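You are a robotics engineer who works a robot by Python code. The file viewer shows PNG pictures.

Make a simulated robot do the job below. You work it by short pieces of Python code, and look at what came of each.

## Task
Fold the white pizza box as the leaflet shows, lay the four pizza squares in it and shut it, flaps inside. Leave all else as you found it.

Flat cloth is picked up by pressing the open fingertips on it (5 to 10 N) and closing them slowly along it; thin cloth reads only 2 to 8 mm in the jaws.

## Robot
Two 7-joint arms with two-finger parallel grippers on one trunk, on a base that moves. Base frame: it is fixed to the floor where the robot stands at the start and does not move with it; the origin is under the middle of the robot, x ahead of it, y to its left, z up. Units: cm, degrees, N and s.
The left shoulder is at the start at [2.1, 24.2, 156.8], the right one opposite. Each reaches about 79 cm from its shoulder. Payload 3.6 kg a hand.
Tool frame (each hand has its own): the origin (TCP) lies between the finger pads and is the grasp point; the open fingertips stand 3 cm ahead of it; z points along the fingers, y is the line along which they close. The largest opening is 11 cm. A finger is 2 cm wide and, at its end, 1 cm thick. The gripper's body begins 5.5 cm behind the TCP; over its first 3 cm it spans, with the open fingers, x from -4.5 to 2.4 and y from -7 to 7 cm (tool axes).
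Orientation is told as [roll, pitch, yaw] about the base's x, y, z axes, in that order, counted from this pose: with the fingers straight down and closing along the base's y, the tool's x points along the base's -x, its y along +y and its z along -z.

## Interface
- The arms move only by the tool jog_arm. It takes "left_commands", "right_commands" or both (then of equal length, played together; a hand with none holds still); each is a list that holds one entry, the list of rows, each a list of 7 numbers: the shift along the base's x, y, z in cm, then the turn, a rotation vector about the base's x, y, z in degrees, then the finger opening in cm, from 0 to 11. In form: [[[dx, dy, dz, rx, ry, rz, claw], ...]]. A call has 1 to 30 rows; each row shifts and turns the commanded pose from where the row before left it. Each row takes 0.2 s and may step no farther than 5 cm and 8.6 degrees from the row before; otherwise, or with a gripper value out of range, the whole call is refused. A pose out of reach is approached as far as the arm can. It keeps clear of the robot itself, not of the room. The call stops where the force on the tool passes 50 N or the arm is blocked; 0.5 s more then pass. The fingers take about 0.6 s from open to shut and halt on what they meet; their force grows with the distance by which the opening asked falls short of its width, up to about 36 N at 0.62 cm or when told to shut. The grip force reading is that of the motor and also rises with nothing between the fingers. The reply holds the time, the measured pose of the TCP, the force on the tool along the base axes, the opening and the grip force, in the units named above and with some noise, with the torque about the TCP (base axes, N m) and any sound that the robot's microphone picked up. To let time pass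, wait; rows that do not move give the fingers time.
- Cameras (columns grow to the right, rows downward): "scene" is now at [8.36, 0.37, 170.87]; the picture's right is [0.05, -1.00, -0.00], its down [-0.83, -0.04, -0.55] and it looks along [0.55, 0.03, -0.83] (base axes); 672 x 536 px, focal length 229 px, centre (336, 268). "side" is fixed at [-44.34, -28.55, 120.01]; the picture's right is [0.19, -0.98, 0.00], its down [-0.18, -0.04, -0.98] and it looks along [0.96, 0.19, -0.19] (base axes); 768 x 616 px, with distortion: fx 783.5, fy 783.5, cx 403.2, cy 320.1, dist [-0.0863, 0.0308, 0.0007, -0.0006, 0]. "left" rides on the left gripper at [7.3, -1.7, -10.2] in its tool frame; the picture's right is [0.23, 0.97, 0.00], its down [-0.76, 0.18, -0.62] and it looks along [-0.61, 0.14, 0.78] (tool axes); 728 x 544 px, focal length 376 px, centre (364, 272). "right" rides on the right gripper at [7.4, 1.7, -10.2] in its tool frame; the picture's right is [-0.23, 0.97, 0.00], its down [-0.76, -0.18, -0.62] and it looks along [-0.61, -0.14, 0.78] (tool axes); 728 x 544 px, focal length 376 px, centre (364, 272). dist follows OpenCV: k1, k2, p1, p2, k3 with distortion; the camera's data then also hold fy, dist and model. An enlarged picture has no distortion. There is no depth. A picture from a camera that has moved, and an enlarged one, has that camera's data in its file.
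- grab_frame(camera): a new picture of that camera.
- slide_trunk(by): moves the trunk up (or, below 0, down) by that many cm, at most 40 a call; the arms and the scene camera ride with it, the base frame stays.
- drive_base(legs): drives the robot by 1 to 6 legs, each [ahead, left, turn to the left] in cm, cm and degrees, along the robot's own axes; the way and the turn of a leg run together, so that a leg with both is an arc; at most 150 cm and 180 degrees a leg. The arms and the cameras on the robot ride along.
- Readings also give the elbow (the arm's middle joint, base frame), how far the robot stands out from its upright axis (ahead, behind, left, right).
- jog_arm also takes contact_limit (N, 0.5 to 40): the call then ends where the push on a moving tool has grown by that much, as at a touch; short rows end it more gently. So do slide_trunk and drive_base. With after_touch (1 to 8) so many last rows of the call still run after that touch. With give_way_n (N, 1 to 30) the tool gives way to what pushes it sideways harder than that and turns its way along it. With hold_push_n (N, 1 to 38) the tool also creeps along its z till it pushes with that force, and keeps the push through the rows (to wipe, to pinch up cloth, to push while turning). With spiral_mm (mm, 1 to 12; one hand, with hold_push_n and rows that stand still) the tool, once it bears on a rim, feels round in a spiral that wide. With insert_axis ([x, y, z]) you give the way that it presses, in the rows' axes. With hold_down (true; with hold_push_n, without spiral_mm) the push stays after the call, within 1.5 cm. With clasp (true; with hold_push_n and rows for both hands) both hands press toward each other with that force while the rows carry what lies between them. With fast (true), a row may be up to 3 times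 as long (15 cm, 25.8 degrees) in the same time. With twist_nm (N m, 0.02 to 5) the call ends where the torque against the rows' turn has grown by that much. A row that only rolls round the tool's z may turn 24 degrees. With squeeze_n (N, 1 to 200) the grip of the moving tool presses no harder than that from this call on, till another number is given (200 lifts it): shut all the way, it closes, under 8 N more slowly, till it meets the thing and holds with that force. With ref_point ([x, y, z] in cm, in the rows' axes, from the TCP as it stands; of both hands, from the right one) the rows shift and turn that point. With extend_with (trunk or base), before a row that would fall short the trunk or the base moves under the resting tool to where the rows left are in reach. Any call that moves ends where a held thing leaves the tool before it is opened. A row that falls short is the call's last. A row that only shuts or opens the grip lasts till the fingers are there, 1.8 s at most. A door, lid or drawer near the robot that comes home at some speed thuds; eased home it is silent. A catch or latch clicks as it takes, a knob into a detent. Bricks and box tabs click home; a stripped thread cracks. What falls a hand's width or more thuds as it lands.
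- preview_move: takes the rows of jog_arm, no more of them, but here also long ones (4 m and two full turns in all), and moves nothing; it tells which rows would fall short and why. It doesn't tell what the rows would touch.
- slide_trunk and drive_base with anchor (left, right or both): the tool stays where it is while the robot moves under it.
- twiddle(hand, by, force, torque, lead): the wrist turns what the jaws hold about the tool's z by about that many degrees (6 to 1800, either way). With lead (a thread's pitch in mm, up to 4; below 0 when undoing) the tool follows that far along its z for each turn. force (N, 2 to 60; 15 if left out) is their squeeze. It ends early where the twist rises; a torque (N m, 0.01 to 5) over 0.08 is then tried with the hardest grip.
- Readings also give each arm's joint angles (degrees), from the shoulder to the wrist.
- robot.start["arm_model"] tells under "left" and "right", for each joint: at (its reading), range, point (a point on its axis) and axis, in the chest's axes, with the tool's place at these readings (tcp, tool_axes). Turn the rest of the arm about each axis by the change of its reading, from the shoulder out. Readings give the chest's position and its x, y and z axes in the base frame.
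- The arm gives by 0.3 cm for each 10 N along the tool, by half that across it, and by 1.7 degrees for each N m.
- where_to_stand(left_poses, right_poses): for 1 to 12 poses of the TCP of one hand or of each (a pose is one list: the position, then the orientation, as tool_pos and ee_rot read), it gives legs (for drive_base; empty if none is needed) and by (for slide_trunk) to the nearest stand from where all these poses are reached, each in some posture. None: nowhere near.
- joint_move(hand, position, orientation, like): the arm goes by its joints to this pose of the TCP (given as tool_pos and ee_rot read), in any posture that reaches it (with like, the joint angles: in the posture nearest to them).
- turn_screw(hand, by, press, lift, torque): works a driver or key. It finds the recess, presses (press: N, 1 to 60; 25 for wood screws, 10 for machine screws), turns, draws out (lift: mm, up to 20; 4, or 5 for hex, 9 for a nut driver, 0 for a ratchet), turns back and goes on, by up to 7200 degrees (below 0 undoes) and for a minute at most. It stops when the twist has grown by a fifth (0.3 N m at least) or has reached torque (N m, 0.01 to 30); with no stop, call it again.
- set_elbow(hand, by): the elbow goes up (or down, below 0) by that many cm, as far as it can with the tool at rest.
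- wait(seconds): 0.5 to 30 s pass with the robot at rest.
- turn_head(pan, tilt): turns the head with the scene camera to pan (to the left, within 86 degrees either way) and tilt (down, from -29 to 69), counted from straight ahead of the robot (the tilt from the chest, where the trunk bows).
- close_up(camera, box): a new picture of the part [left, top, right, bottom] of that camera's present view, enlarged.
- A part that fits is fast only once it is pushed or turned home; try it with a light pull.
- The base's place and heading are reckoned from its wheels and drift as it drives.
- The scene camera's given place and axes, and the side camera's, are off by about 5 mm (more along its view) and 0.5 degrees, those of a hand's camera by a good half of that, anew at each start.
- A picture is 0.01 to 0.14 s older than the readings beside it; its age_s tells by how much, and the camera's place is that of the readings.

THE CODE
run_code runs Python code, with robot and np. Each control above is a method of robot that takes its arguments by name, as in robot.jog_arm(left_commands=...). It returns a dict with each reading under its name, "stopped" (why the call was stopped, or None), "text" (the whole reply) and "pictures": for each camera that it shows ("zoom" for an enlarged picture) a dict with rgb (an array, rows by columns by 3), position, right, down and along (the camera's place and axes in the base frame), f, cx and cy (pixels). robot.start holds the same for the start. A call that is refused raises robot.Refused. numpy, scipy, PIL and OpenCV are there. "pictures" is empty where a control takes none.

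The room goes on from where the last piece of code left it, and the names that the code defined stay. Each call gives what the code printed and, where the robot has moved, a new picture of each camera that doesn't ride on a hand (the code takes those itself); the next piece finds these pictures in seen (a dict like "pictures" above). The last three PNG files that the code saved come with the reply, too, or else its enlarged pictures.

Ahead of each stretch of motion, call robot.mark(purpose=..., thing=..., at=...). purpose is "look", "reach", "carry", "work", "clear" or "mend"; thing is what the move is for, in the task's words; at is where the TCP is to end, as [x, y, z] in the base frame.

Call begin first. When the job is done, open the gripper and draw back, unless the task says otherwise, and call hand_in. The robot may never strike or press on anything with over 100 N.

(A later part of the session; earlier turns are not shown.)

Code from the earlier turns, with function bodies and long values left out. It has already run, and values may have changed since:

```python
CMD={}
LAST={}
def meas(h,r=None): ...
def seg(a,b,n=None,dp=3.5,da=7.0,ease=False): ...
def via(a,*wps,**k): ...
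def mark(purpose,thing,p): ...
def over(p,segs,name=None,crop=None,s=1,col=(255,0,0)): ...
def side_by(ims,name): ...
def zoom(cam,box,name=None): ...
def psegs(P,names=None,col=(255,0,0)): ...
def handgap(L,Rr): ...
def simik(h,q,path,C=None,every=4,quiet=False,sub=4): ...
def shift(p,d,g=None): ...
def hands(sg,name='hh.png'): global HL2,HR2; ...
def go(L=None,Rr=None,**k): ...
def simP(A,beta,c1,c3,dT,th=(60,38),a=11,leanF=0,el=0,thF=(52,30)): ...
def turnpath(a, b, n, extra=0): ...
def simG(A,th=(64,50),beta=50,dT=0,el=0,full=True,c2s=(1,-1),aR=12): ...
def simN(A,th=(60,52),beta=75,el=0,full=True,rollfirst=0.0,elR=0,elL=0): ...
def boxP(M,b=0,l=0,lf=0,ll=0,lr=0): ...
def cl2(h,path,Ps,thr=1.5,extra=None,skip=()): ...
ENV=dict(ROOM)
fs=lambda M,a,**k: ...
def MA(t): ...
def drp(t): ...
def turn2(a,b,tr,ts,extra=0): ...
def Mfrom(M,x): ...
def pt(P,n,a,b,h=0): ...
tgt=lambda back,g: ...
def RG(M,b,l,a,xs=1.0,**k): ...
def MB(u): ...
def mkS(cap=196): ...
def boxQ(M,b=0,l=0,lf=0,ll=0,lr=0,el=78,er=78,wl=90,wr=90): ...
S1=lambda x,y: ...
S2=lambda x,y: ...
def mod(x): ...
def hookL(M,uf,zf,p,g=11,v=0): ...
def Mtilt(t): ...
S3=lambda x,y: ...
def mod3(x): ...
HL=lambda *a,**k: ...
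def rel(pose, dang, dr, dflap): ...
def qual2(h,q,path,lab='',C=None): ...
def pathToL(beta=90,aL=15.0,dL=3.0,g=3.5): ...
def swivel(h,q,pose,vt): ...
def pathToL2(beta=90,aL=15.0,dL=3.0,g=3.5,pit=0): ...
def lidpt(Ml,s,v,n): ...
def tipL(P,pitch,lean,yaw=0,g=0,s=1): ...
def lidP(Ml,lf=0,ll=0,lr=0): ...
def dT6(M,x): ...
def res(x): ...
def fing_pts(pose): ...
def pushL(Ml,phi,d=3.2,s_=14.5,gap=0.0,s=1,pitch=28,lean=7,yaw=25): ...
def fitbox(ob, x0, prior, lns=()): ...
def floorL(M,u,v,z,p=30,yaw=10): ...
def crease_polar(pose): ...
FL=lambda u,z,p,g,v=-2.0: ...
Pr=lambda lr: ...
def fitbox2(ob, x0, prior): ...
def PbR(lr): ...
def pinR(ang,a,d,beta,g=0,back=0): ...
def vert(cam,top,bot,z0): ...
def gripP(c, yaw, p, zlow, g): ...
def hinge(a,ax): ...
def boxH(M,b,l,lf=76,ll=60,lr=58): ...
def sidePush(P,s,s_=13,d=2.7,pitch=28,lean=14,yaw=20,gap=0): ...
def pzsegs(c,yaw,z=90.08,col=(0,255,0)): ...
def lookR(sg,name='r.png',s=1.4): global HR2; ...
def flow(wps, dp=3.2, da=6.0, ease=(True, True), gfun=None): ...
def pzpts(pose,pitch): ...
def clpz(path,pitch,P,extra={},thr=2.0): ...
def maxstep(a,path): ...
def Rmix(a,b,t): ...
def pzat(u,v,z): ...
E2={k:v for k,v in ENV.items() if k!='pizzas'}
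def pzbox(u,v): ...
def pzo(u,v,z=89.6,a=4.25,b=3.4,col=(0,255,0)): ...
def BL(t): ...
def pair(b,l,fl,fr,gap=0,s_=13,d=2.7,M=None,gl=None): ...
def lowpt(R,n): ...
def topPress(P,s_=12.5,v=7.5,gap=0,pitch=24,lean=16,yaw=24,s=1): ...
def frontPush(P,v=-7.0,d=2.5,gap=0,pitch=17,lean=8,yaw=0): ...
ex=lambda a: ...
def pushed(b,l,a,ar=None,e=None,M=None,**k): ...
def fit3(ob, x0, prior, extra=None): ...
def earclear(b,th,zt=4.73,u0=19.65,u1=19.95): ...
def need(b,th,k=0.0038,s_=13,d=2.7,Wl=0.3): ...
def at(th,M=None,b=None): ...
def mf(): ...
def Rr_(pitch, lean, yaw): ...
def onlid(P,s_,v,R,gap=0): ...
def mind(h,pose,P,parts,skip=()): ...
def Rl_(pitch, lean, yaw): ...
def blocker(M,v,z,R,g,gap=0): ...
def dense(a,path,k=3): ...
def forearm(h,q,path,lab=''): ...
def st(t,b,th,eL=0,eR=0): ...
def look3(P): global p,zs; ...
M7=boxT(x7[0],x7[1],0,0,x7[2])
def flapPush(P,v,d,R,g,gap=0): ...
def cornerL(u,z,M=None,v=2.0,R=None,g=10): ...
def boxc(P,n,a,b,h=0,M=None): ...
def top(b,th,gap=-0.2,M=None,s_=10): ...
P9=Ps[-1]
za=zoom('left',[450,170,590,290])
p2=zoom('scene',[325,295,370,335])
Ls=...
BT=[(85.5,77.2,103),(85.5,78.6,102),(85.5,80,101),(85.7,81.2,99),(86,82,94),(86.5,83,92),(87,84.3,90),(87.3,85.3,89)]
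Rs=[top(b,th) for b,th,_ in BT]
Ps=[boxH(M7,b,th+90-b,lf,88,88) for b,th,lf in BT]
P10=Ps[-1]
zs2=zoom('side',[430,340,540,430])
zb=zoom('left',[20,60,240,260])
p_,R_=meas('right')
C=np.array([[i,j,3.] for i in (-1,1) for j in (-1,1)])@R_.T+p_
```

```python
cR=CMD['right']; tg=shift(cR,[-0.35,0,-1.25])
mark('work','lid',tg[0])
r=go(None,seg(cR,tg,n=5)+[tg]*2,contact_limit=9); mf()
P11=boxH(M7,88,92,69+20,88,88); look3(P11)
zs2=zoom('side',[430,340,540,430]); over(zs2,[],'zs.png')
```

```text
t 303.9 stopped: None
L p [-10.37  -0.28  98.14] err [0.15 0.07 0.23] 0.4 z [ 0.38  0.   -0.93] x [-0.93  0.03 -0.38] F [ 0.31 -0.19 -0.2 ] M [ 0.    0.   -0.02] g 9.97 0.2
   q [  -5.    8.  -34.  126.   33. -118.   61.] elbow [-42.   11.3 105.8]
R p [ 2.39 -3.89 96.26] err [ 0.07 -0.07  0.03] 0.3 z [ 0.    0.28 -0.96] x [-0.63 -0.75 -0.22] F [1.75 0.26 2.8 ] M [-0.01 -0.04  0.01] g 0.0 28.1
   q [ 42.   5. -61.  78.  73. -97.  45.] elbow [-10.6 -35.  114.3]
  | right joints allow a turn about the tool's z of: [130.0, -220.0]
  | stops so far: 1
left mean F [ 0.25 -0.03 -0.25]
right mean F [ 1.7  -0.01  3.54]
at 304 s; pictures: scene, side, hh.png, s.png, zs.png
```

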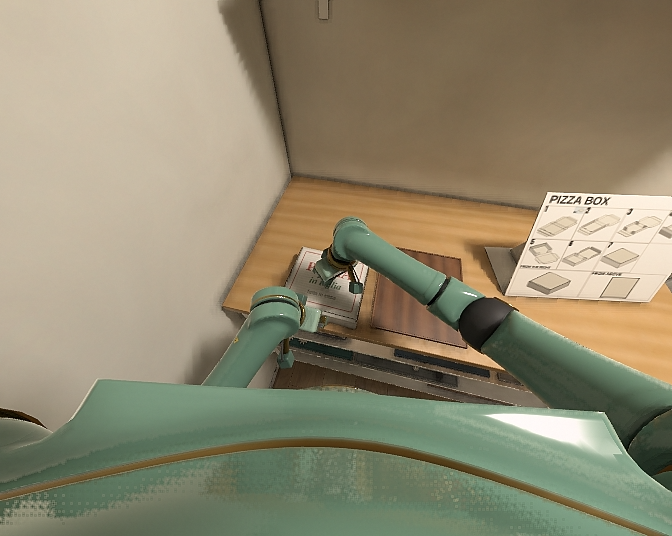

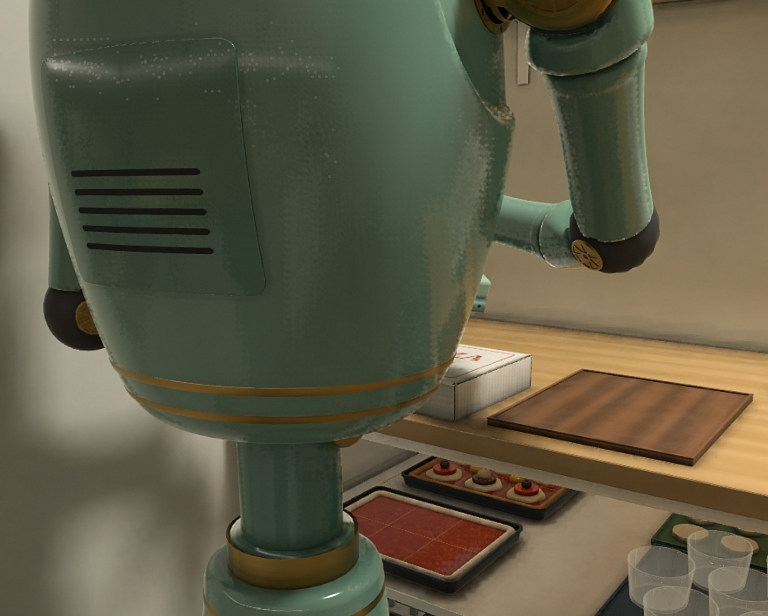

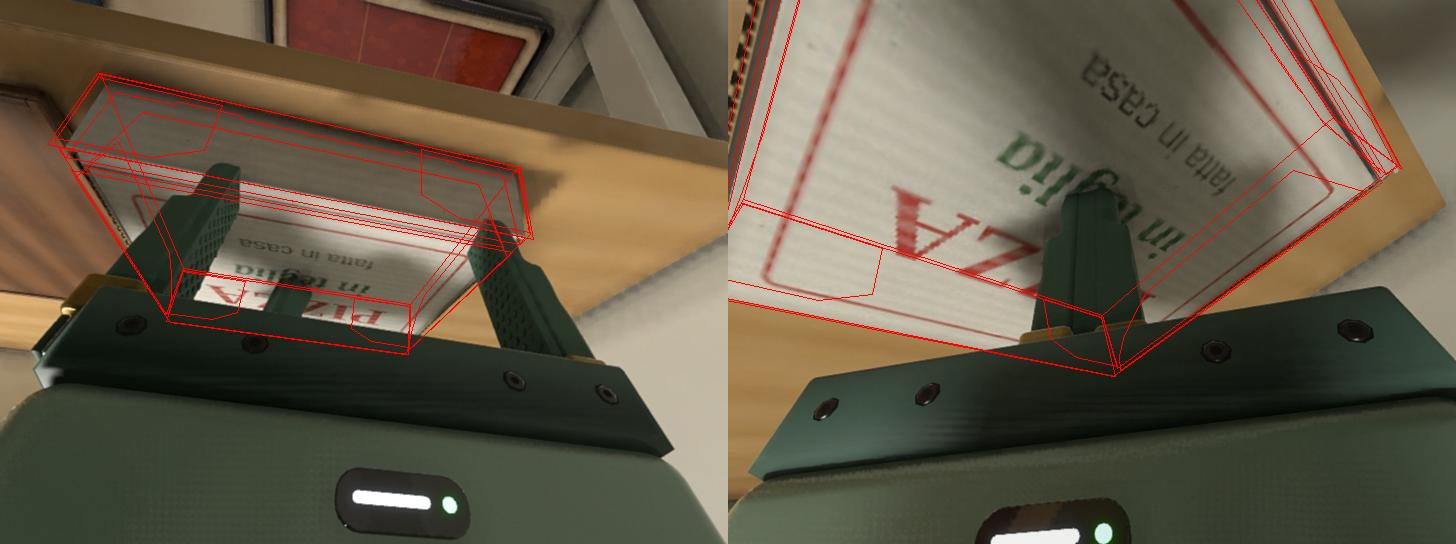

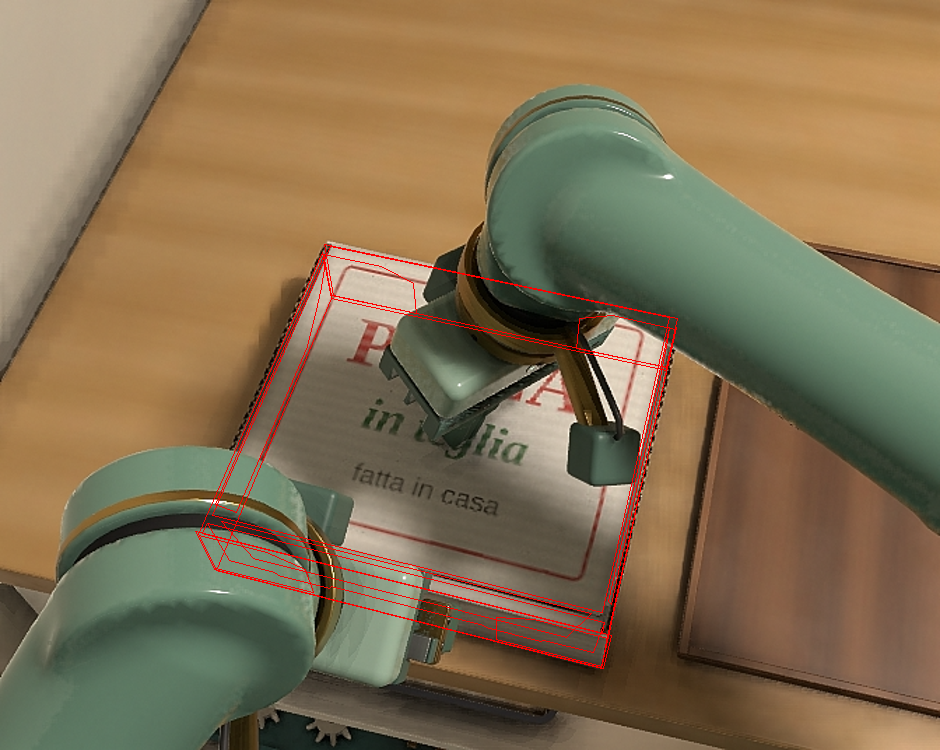

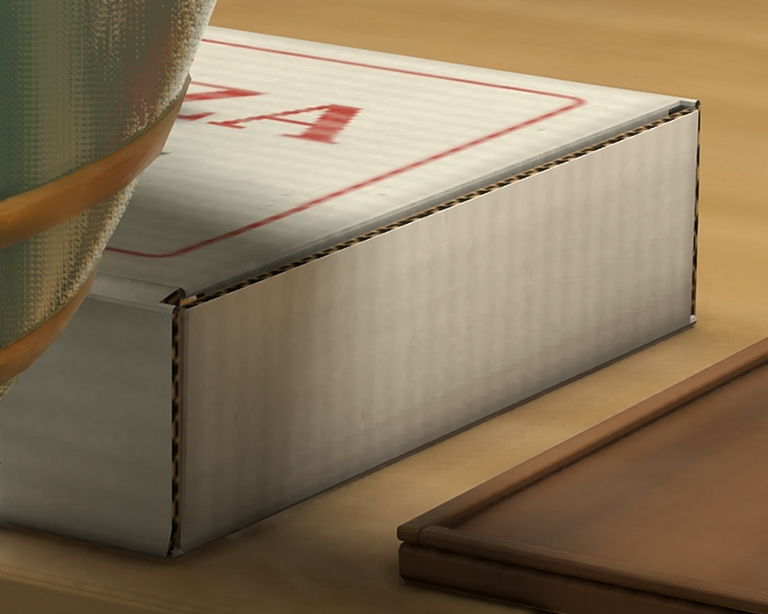

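```python
cR=CMD['right']; up=shift(cR,[0,-0.8,4.5],0)
mark('clear','lid',up[0])
r=go(None,via(cR,(cR[0]+[0.05,0,0.5],None,0,2),(up[0],None,0,3)))
zs2=zoom('side',[430,340,540,430]); over(zs2,[],'zs.png')
hands([]); p=zoom('scene',[260,200,400,345]); over(p,[],'s.png',s=1.4)
```

```text
t 305.4 stopped: None
L p [-10.38  -0.28  98.14] err [0.14 0.07 0.23] 0.4 z [ 0.38  0.   -0.93] x [-0.93  0.03 -0.38] F [ 0.11 -0.72 -0.1 ] M [0.   0.04 0.  ] g 9.97 0.1
   q [  -5.    8.  -34.  126.   33. -118.   61.] elbow [-42.   11.3 105.8]
R p [  2.4   -4.63 100.61] err [ 0.08 -0.01 -0.12] 0.3 z [ 0.    0.28 -0.96] x [-0.63 -0.75 -0.22] F [-0.17  0.14 -0.2 ] M [0.01 0.02 0.  ] g 0.0 28.0
   q [  45.    7.  -60.   86.   79. -105.   52.] elbow [ -9.4 -36.1 115.1]
  | right joints allow a turn about the tool's z of: [120.0, -220.0]
  | stops so far: 1
at 305 s; pictures: scene, side, zs.png, hh.png, s.png
```

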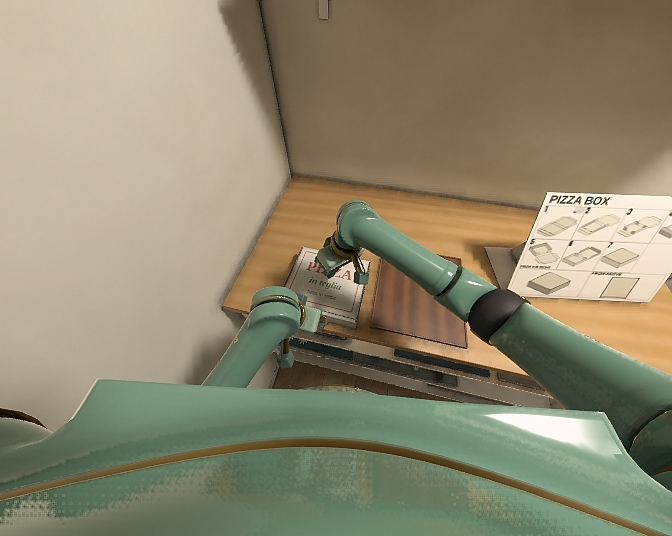

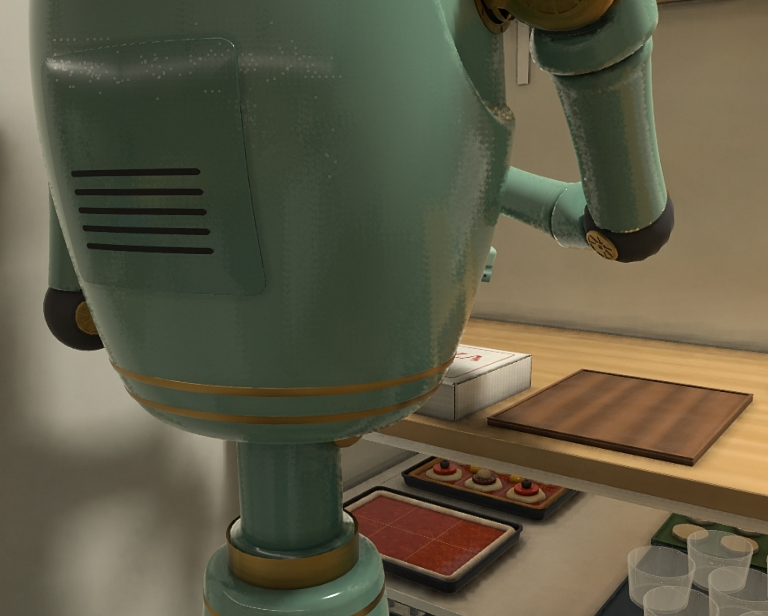

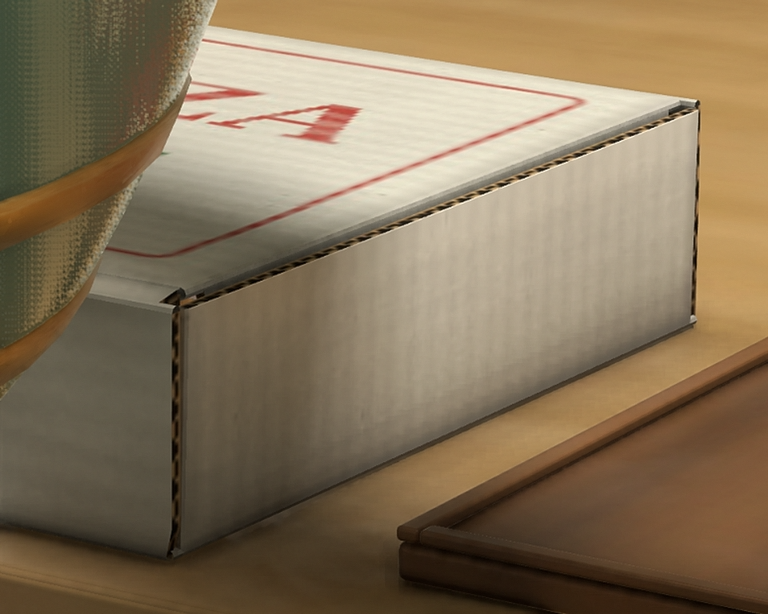

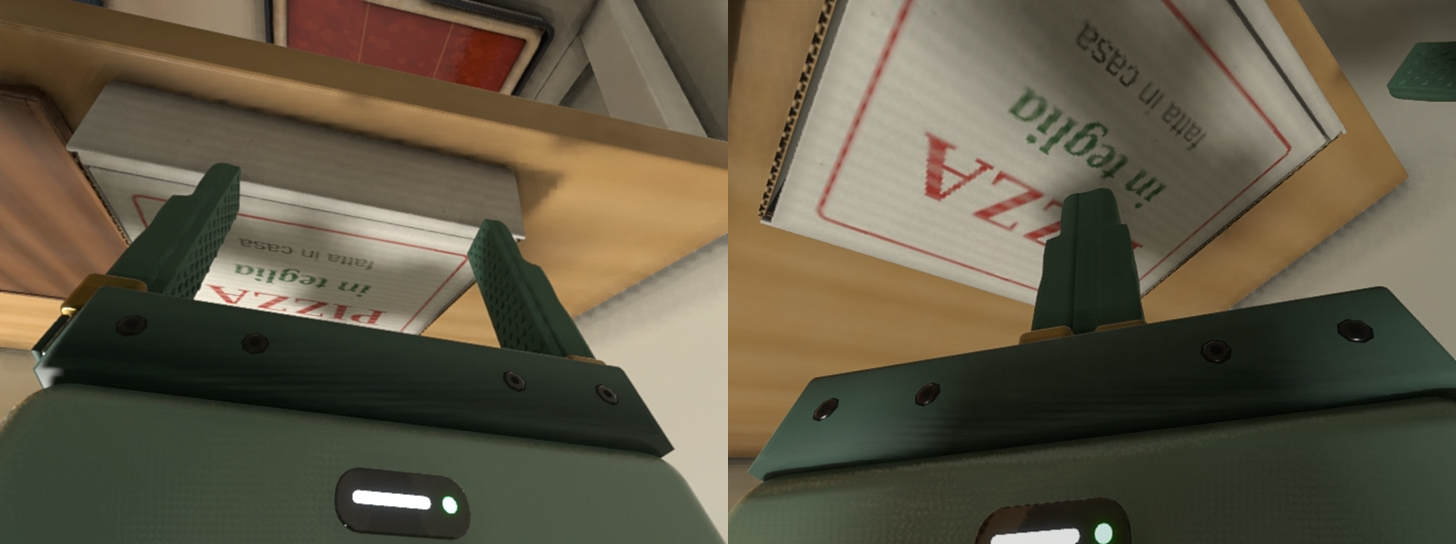

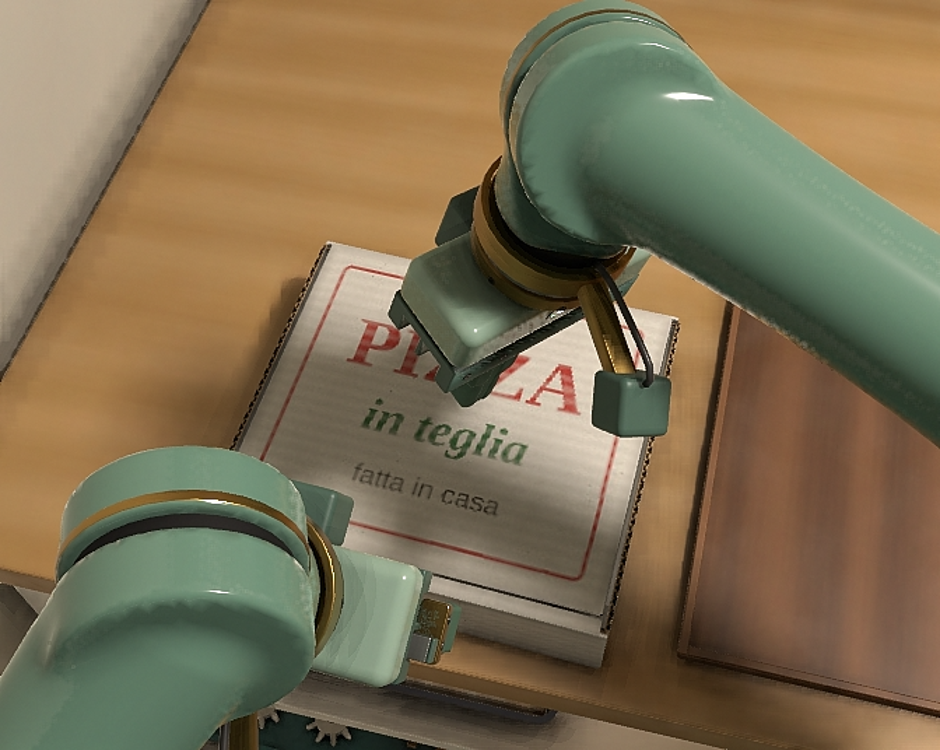

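```python
cL=CMD['left']; cR=CMD['right']
eL=[np.array([0.0,10.5,108.0]),Rl_(28,8,15),10]; eR=[np.array([3.0,-22.0,108.0]),Rr_(10,16,45),9]
pL=flow([cL,[np.array([-8.5,1.8,101.0]),Rmix(cL[1],eL[1],0.25),10],eL],dp=2.6); pR=flow([cR,eR],dp=2.9)
n=max(len(pL),len(pR)); pL+=[pL[-1]]*(n-len(pL)); pR+=[pR[-1]]*(n-len(pR))
cl2('left',pL,[P11]*n,3.0,E2); cl2('right',pR,[P11]*n,3.0,ENV); handgap(pL,pR); maxstep(cL,pL); maxstep(cR,pR)
qL=np.array(LAST['left_joint angles']); qual2('left',qL,pL,'L'); forearm('left',qL,pL); qual2('right',LAST['right_joint angles'],pR,'R')
print(np.round([o_[1] for o_ in simik('left',qL,pL,quiet=True)],1))
```

```text
left near {}
right near {}
hand gap (5.15, 0, 'body', 'body')
rows 9 max step 2.63 3.4
rows 9 max step 2.66 1.58
L l 9 min [  -5   -1  -32  123   34 -135   61] max [  13    7   -3  130   61 -119   67] end [  13   -1   -3  123   61 -135   67] bend 96 106 reach 33.9 elb [-32  10 107] vmax 11 zmin 106
        elbow-body min 24.4
 forearm-body (np.float64(2.2), 0, np.float64(0.4))
R r 9 min [  41    9  -59   88   80 -112   54] max [  45   38  -50  120   88 -106   63] end [  41   38  -50  120   88 -111   63] bend 87 91 reach 47.3 elb [-11 -53 118] vmax -37 zmin 115
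        elbow-body min 37.0
[[-42.   11.1 105.7]
 [-41.4  10.6 105.6]
 [-40.3  10.  105.6]
 [-38.9   9.5 105.6]
 [-37.2   9.1 105.7]
 [-35.4   8.9 105.9]
 [-33.5   9.1 106.3]
 [-32.2   9.4 106.6]
 [-31.5   9.6 106.8]]
at 305 s; pictures: none, as the robot has not moved
```

```python
eL=[np.array([1.5,11.0,106.5]),Rl_(38,10,15),10]
pL=flow([cL,[np.array([-8.3,1.8,100.7]),Rmix(cL[1],eL[1],0.28),10],eL],dp=2.7); pR=flow([cR,eR],dp=2.9)
n=max(len(pL),len(pR)); pL+=[pL[-1]]*(n-len(pL)); pR+=[pR[-1]]*(n-len(pR))
cl2('left',pL,[P11]*n,3.0,E2); handgap(pL,pR); qual2('left',qL,pL,'L'); forearm('left',qL,pL)
o_=simik('left',qL,pL,quiet=True); E=np.array([x[1] for x in o_]); Q=np.array([x[0] for x in o_])
assert E[:,1].max()<=18.5 and Q[:,5].min()>-130 and np.hypot(E[:,0]+39.2,E[:,1]+15.2).min()>=23
mark('clear','pizza box',eR[0])
r=go(pL,pR)
p=zoom('scene',[260,225,400,345]); over(p,[],'s.png',s=1.5)
zs2=zoom('side',[410,330,560,440]); over(zs2,[],'zs.png'); hands([])
```

```text
left near {}
hand gap (5.19, 0, 'body', 'body')
L l 9 min [  -5    8  -33  122   34 -117   61] max [   8   10   -8  130   52 -106   63] end [   8   10   -8  122   52 -106   61] bend 87 95 reach 34.2 elb [-35  15 107] vmax 15 zmin 106
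        elbow-body min 26.8
 forearm-body (np.float64(2.3), 0, np.float64(0.4))
t 307.7 stopped: None
L p [  1.6   11.13 106.63] err [0.1  0.13 0.13] 0.5 z [ 0.62 -0.13 -0.78] x [-0.75 -0.4  -0.53] F [ 0.05  0.13 -0.2 ] M [-0.03  0.02  0.03] g 9.97 0.1
   q [   8.   10.   -8.  122.   52. -106.   61.] elbow [-35.3  15.2 106.5]
R p [  2.87 -21.88 107.95] err [-0.13  0.12 -0.05] 0.2 z [ 0.17  0.27 -0.95] x [-0.69 -0.65 -0.31] F [-0.01 -0.45 -0.1 ] M [0.01 0.03 0.03] g 8.97 0.1
   q [  41.   38.  -51.  120.   88. -111.   63.] elbow [-11.1 -53.  118.1]
  | left joints allow a turn about the tool's z of: [280.0, -40.0]
  | right joints allow a turn about the tool's z of: [100.0, -230.0]
  | stops so far: 1
at 308 s; pictures: scene, side, s.png, zs.png, hh.png
```

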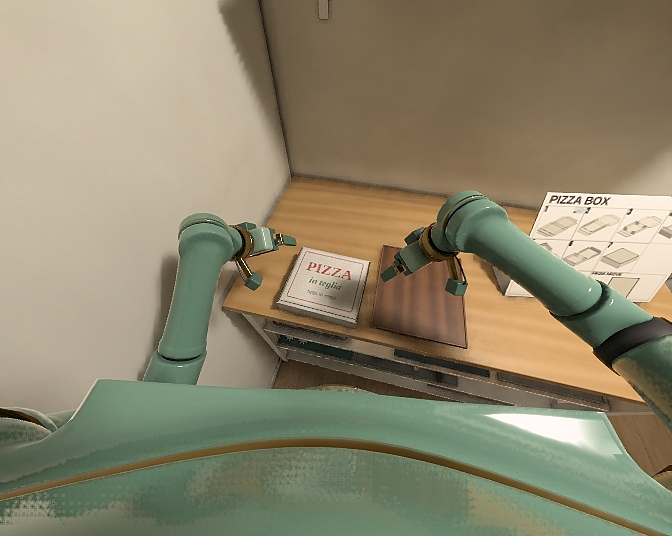

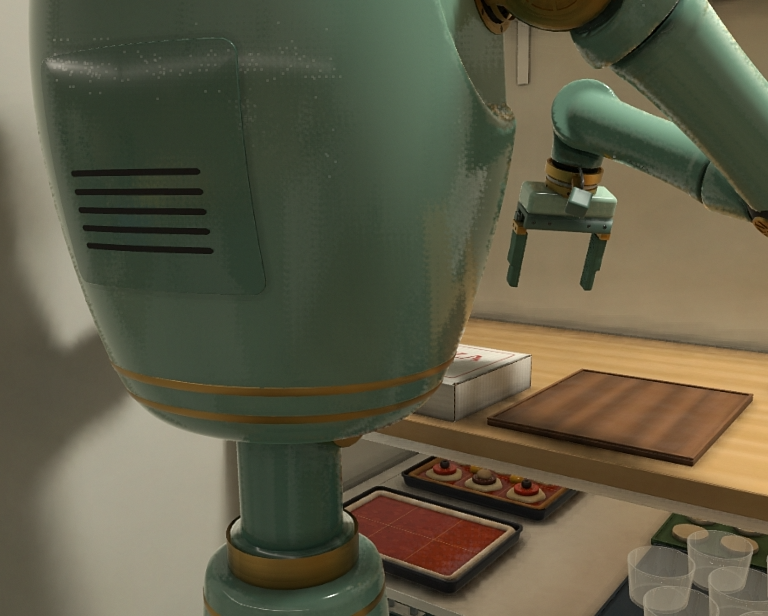

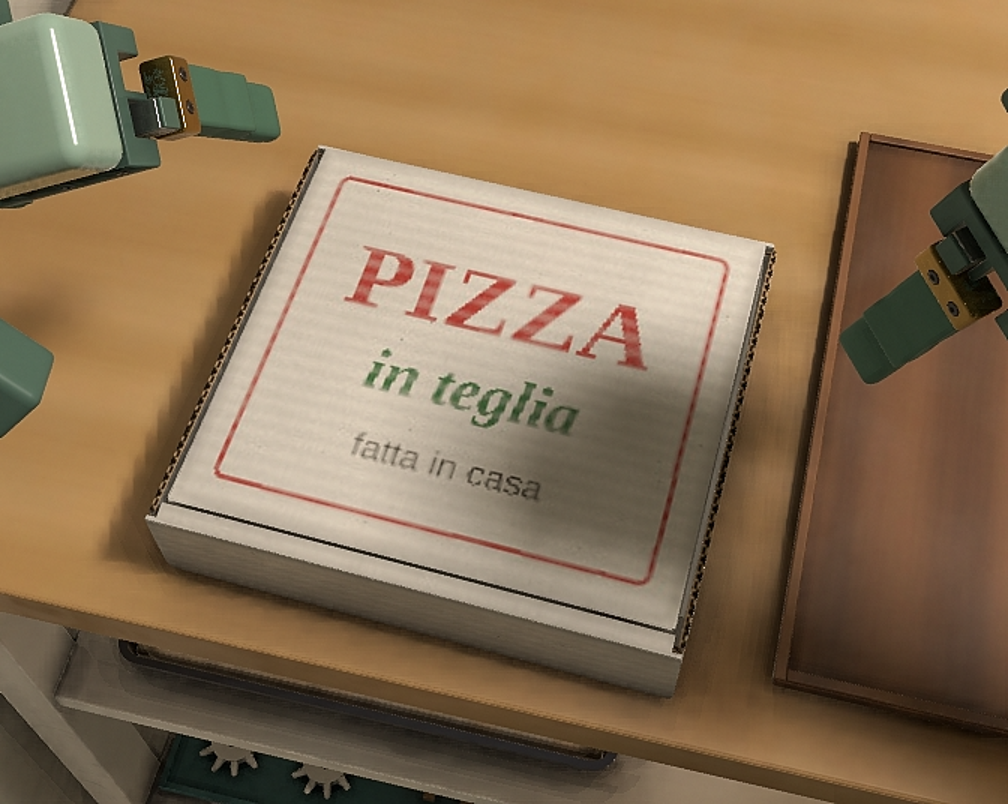

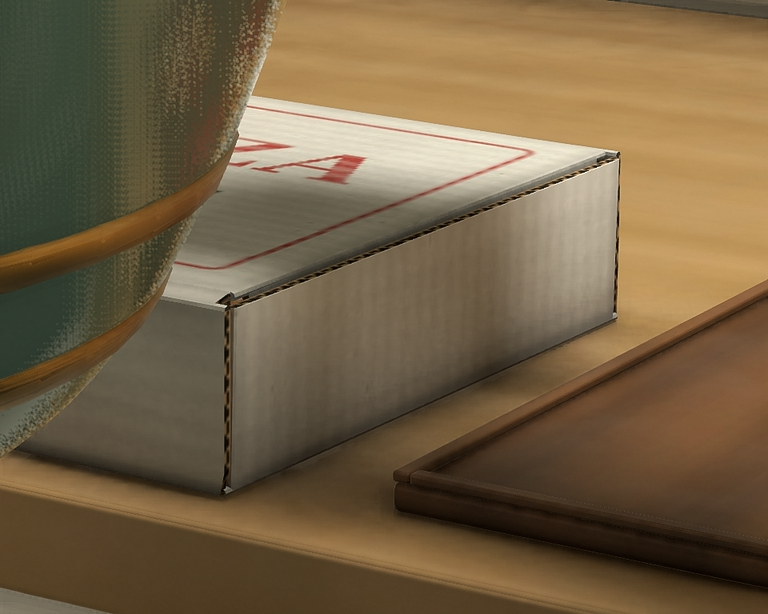

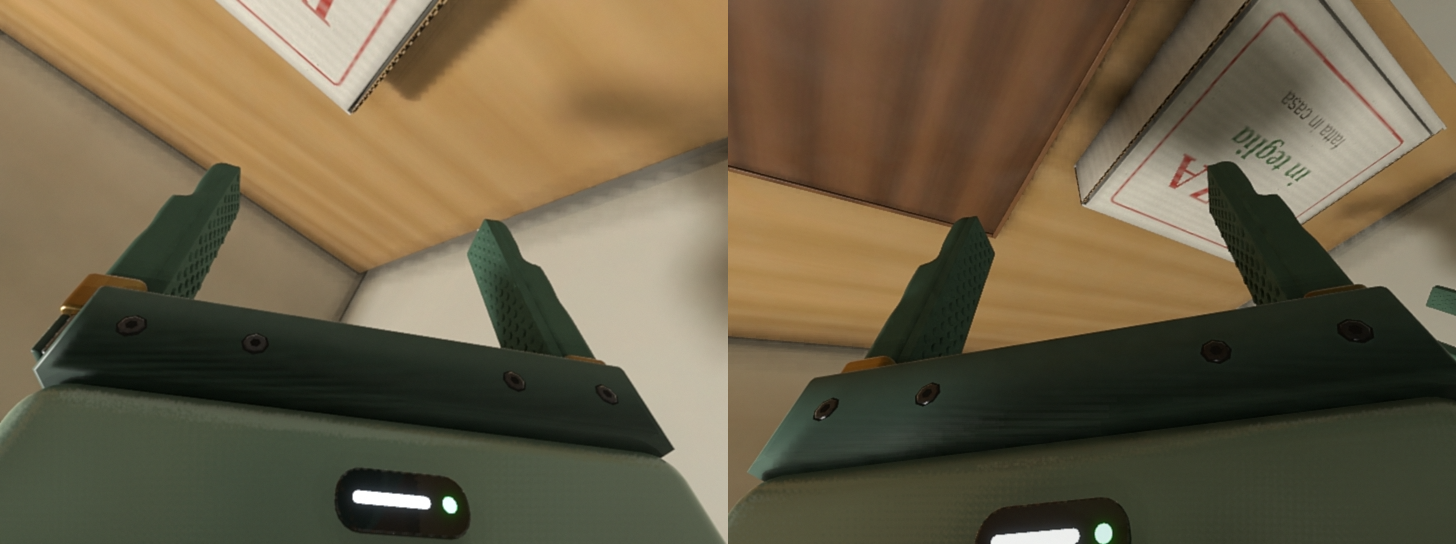

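Request:
hand_in()

```text
Handed in.
```

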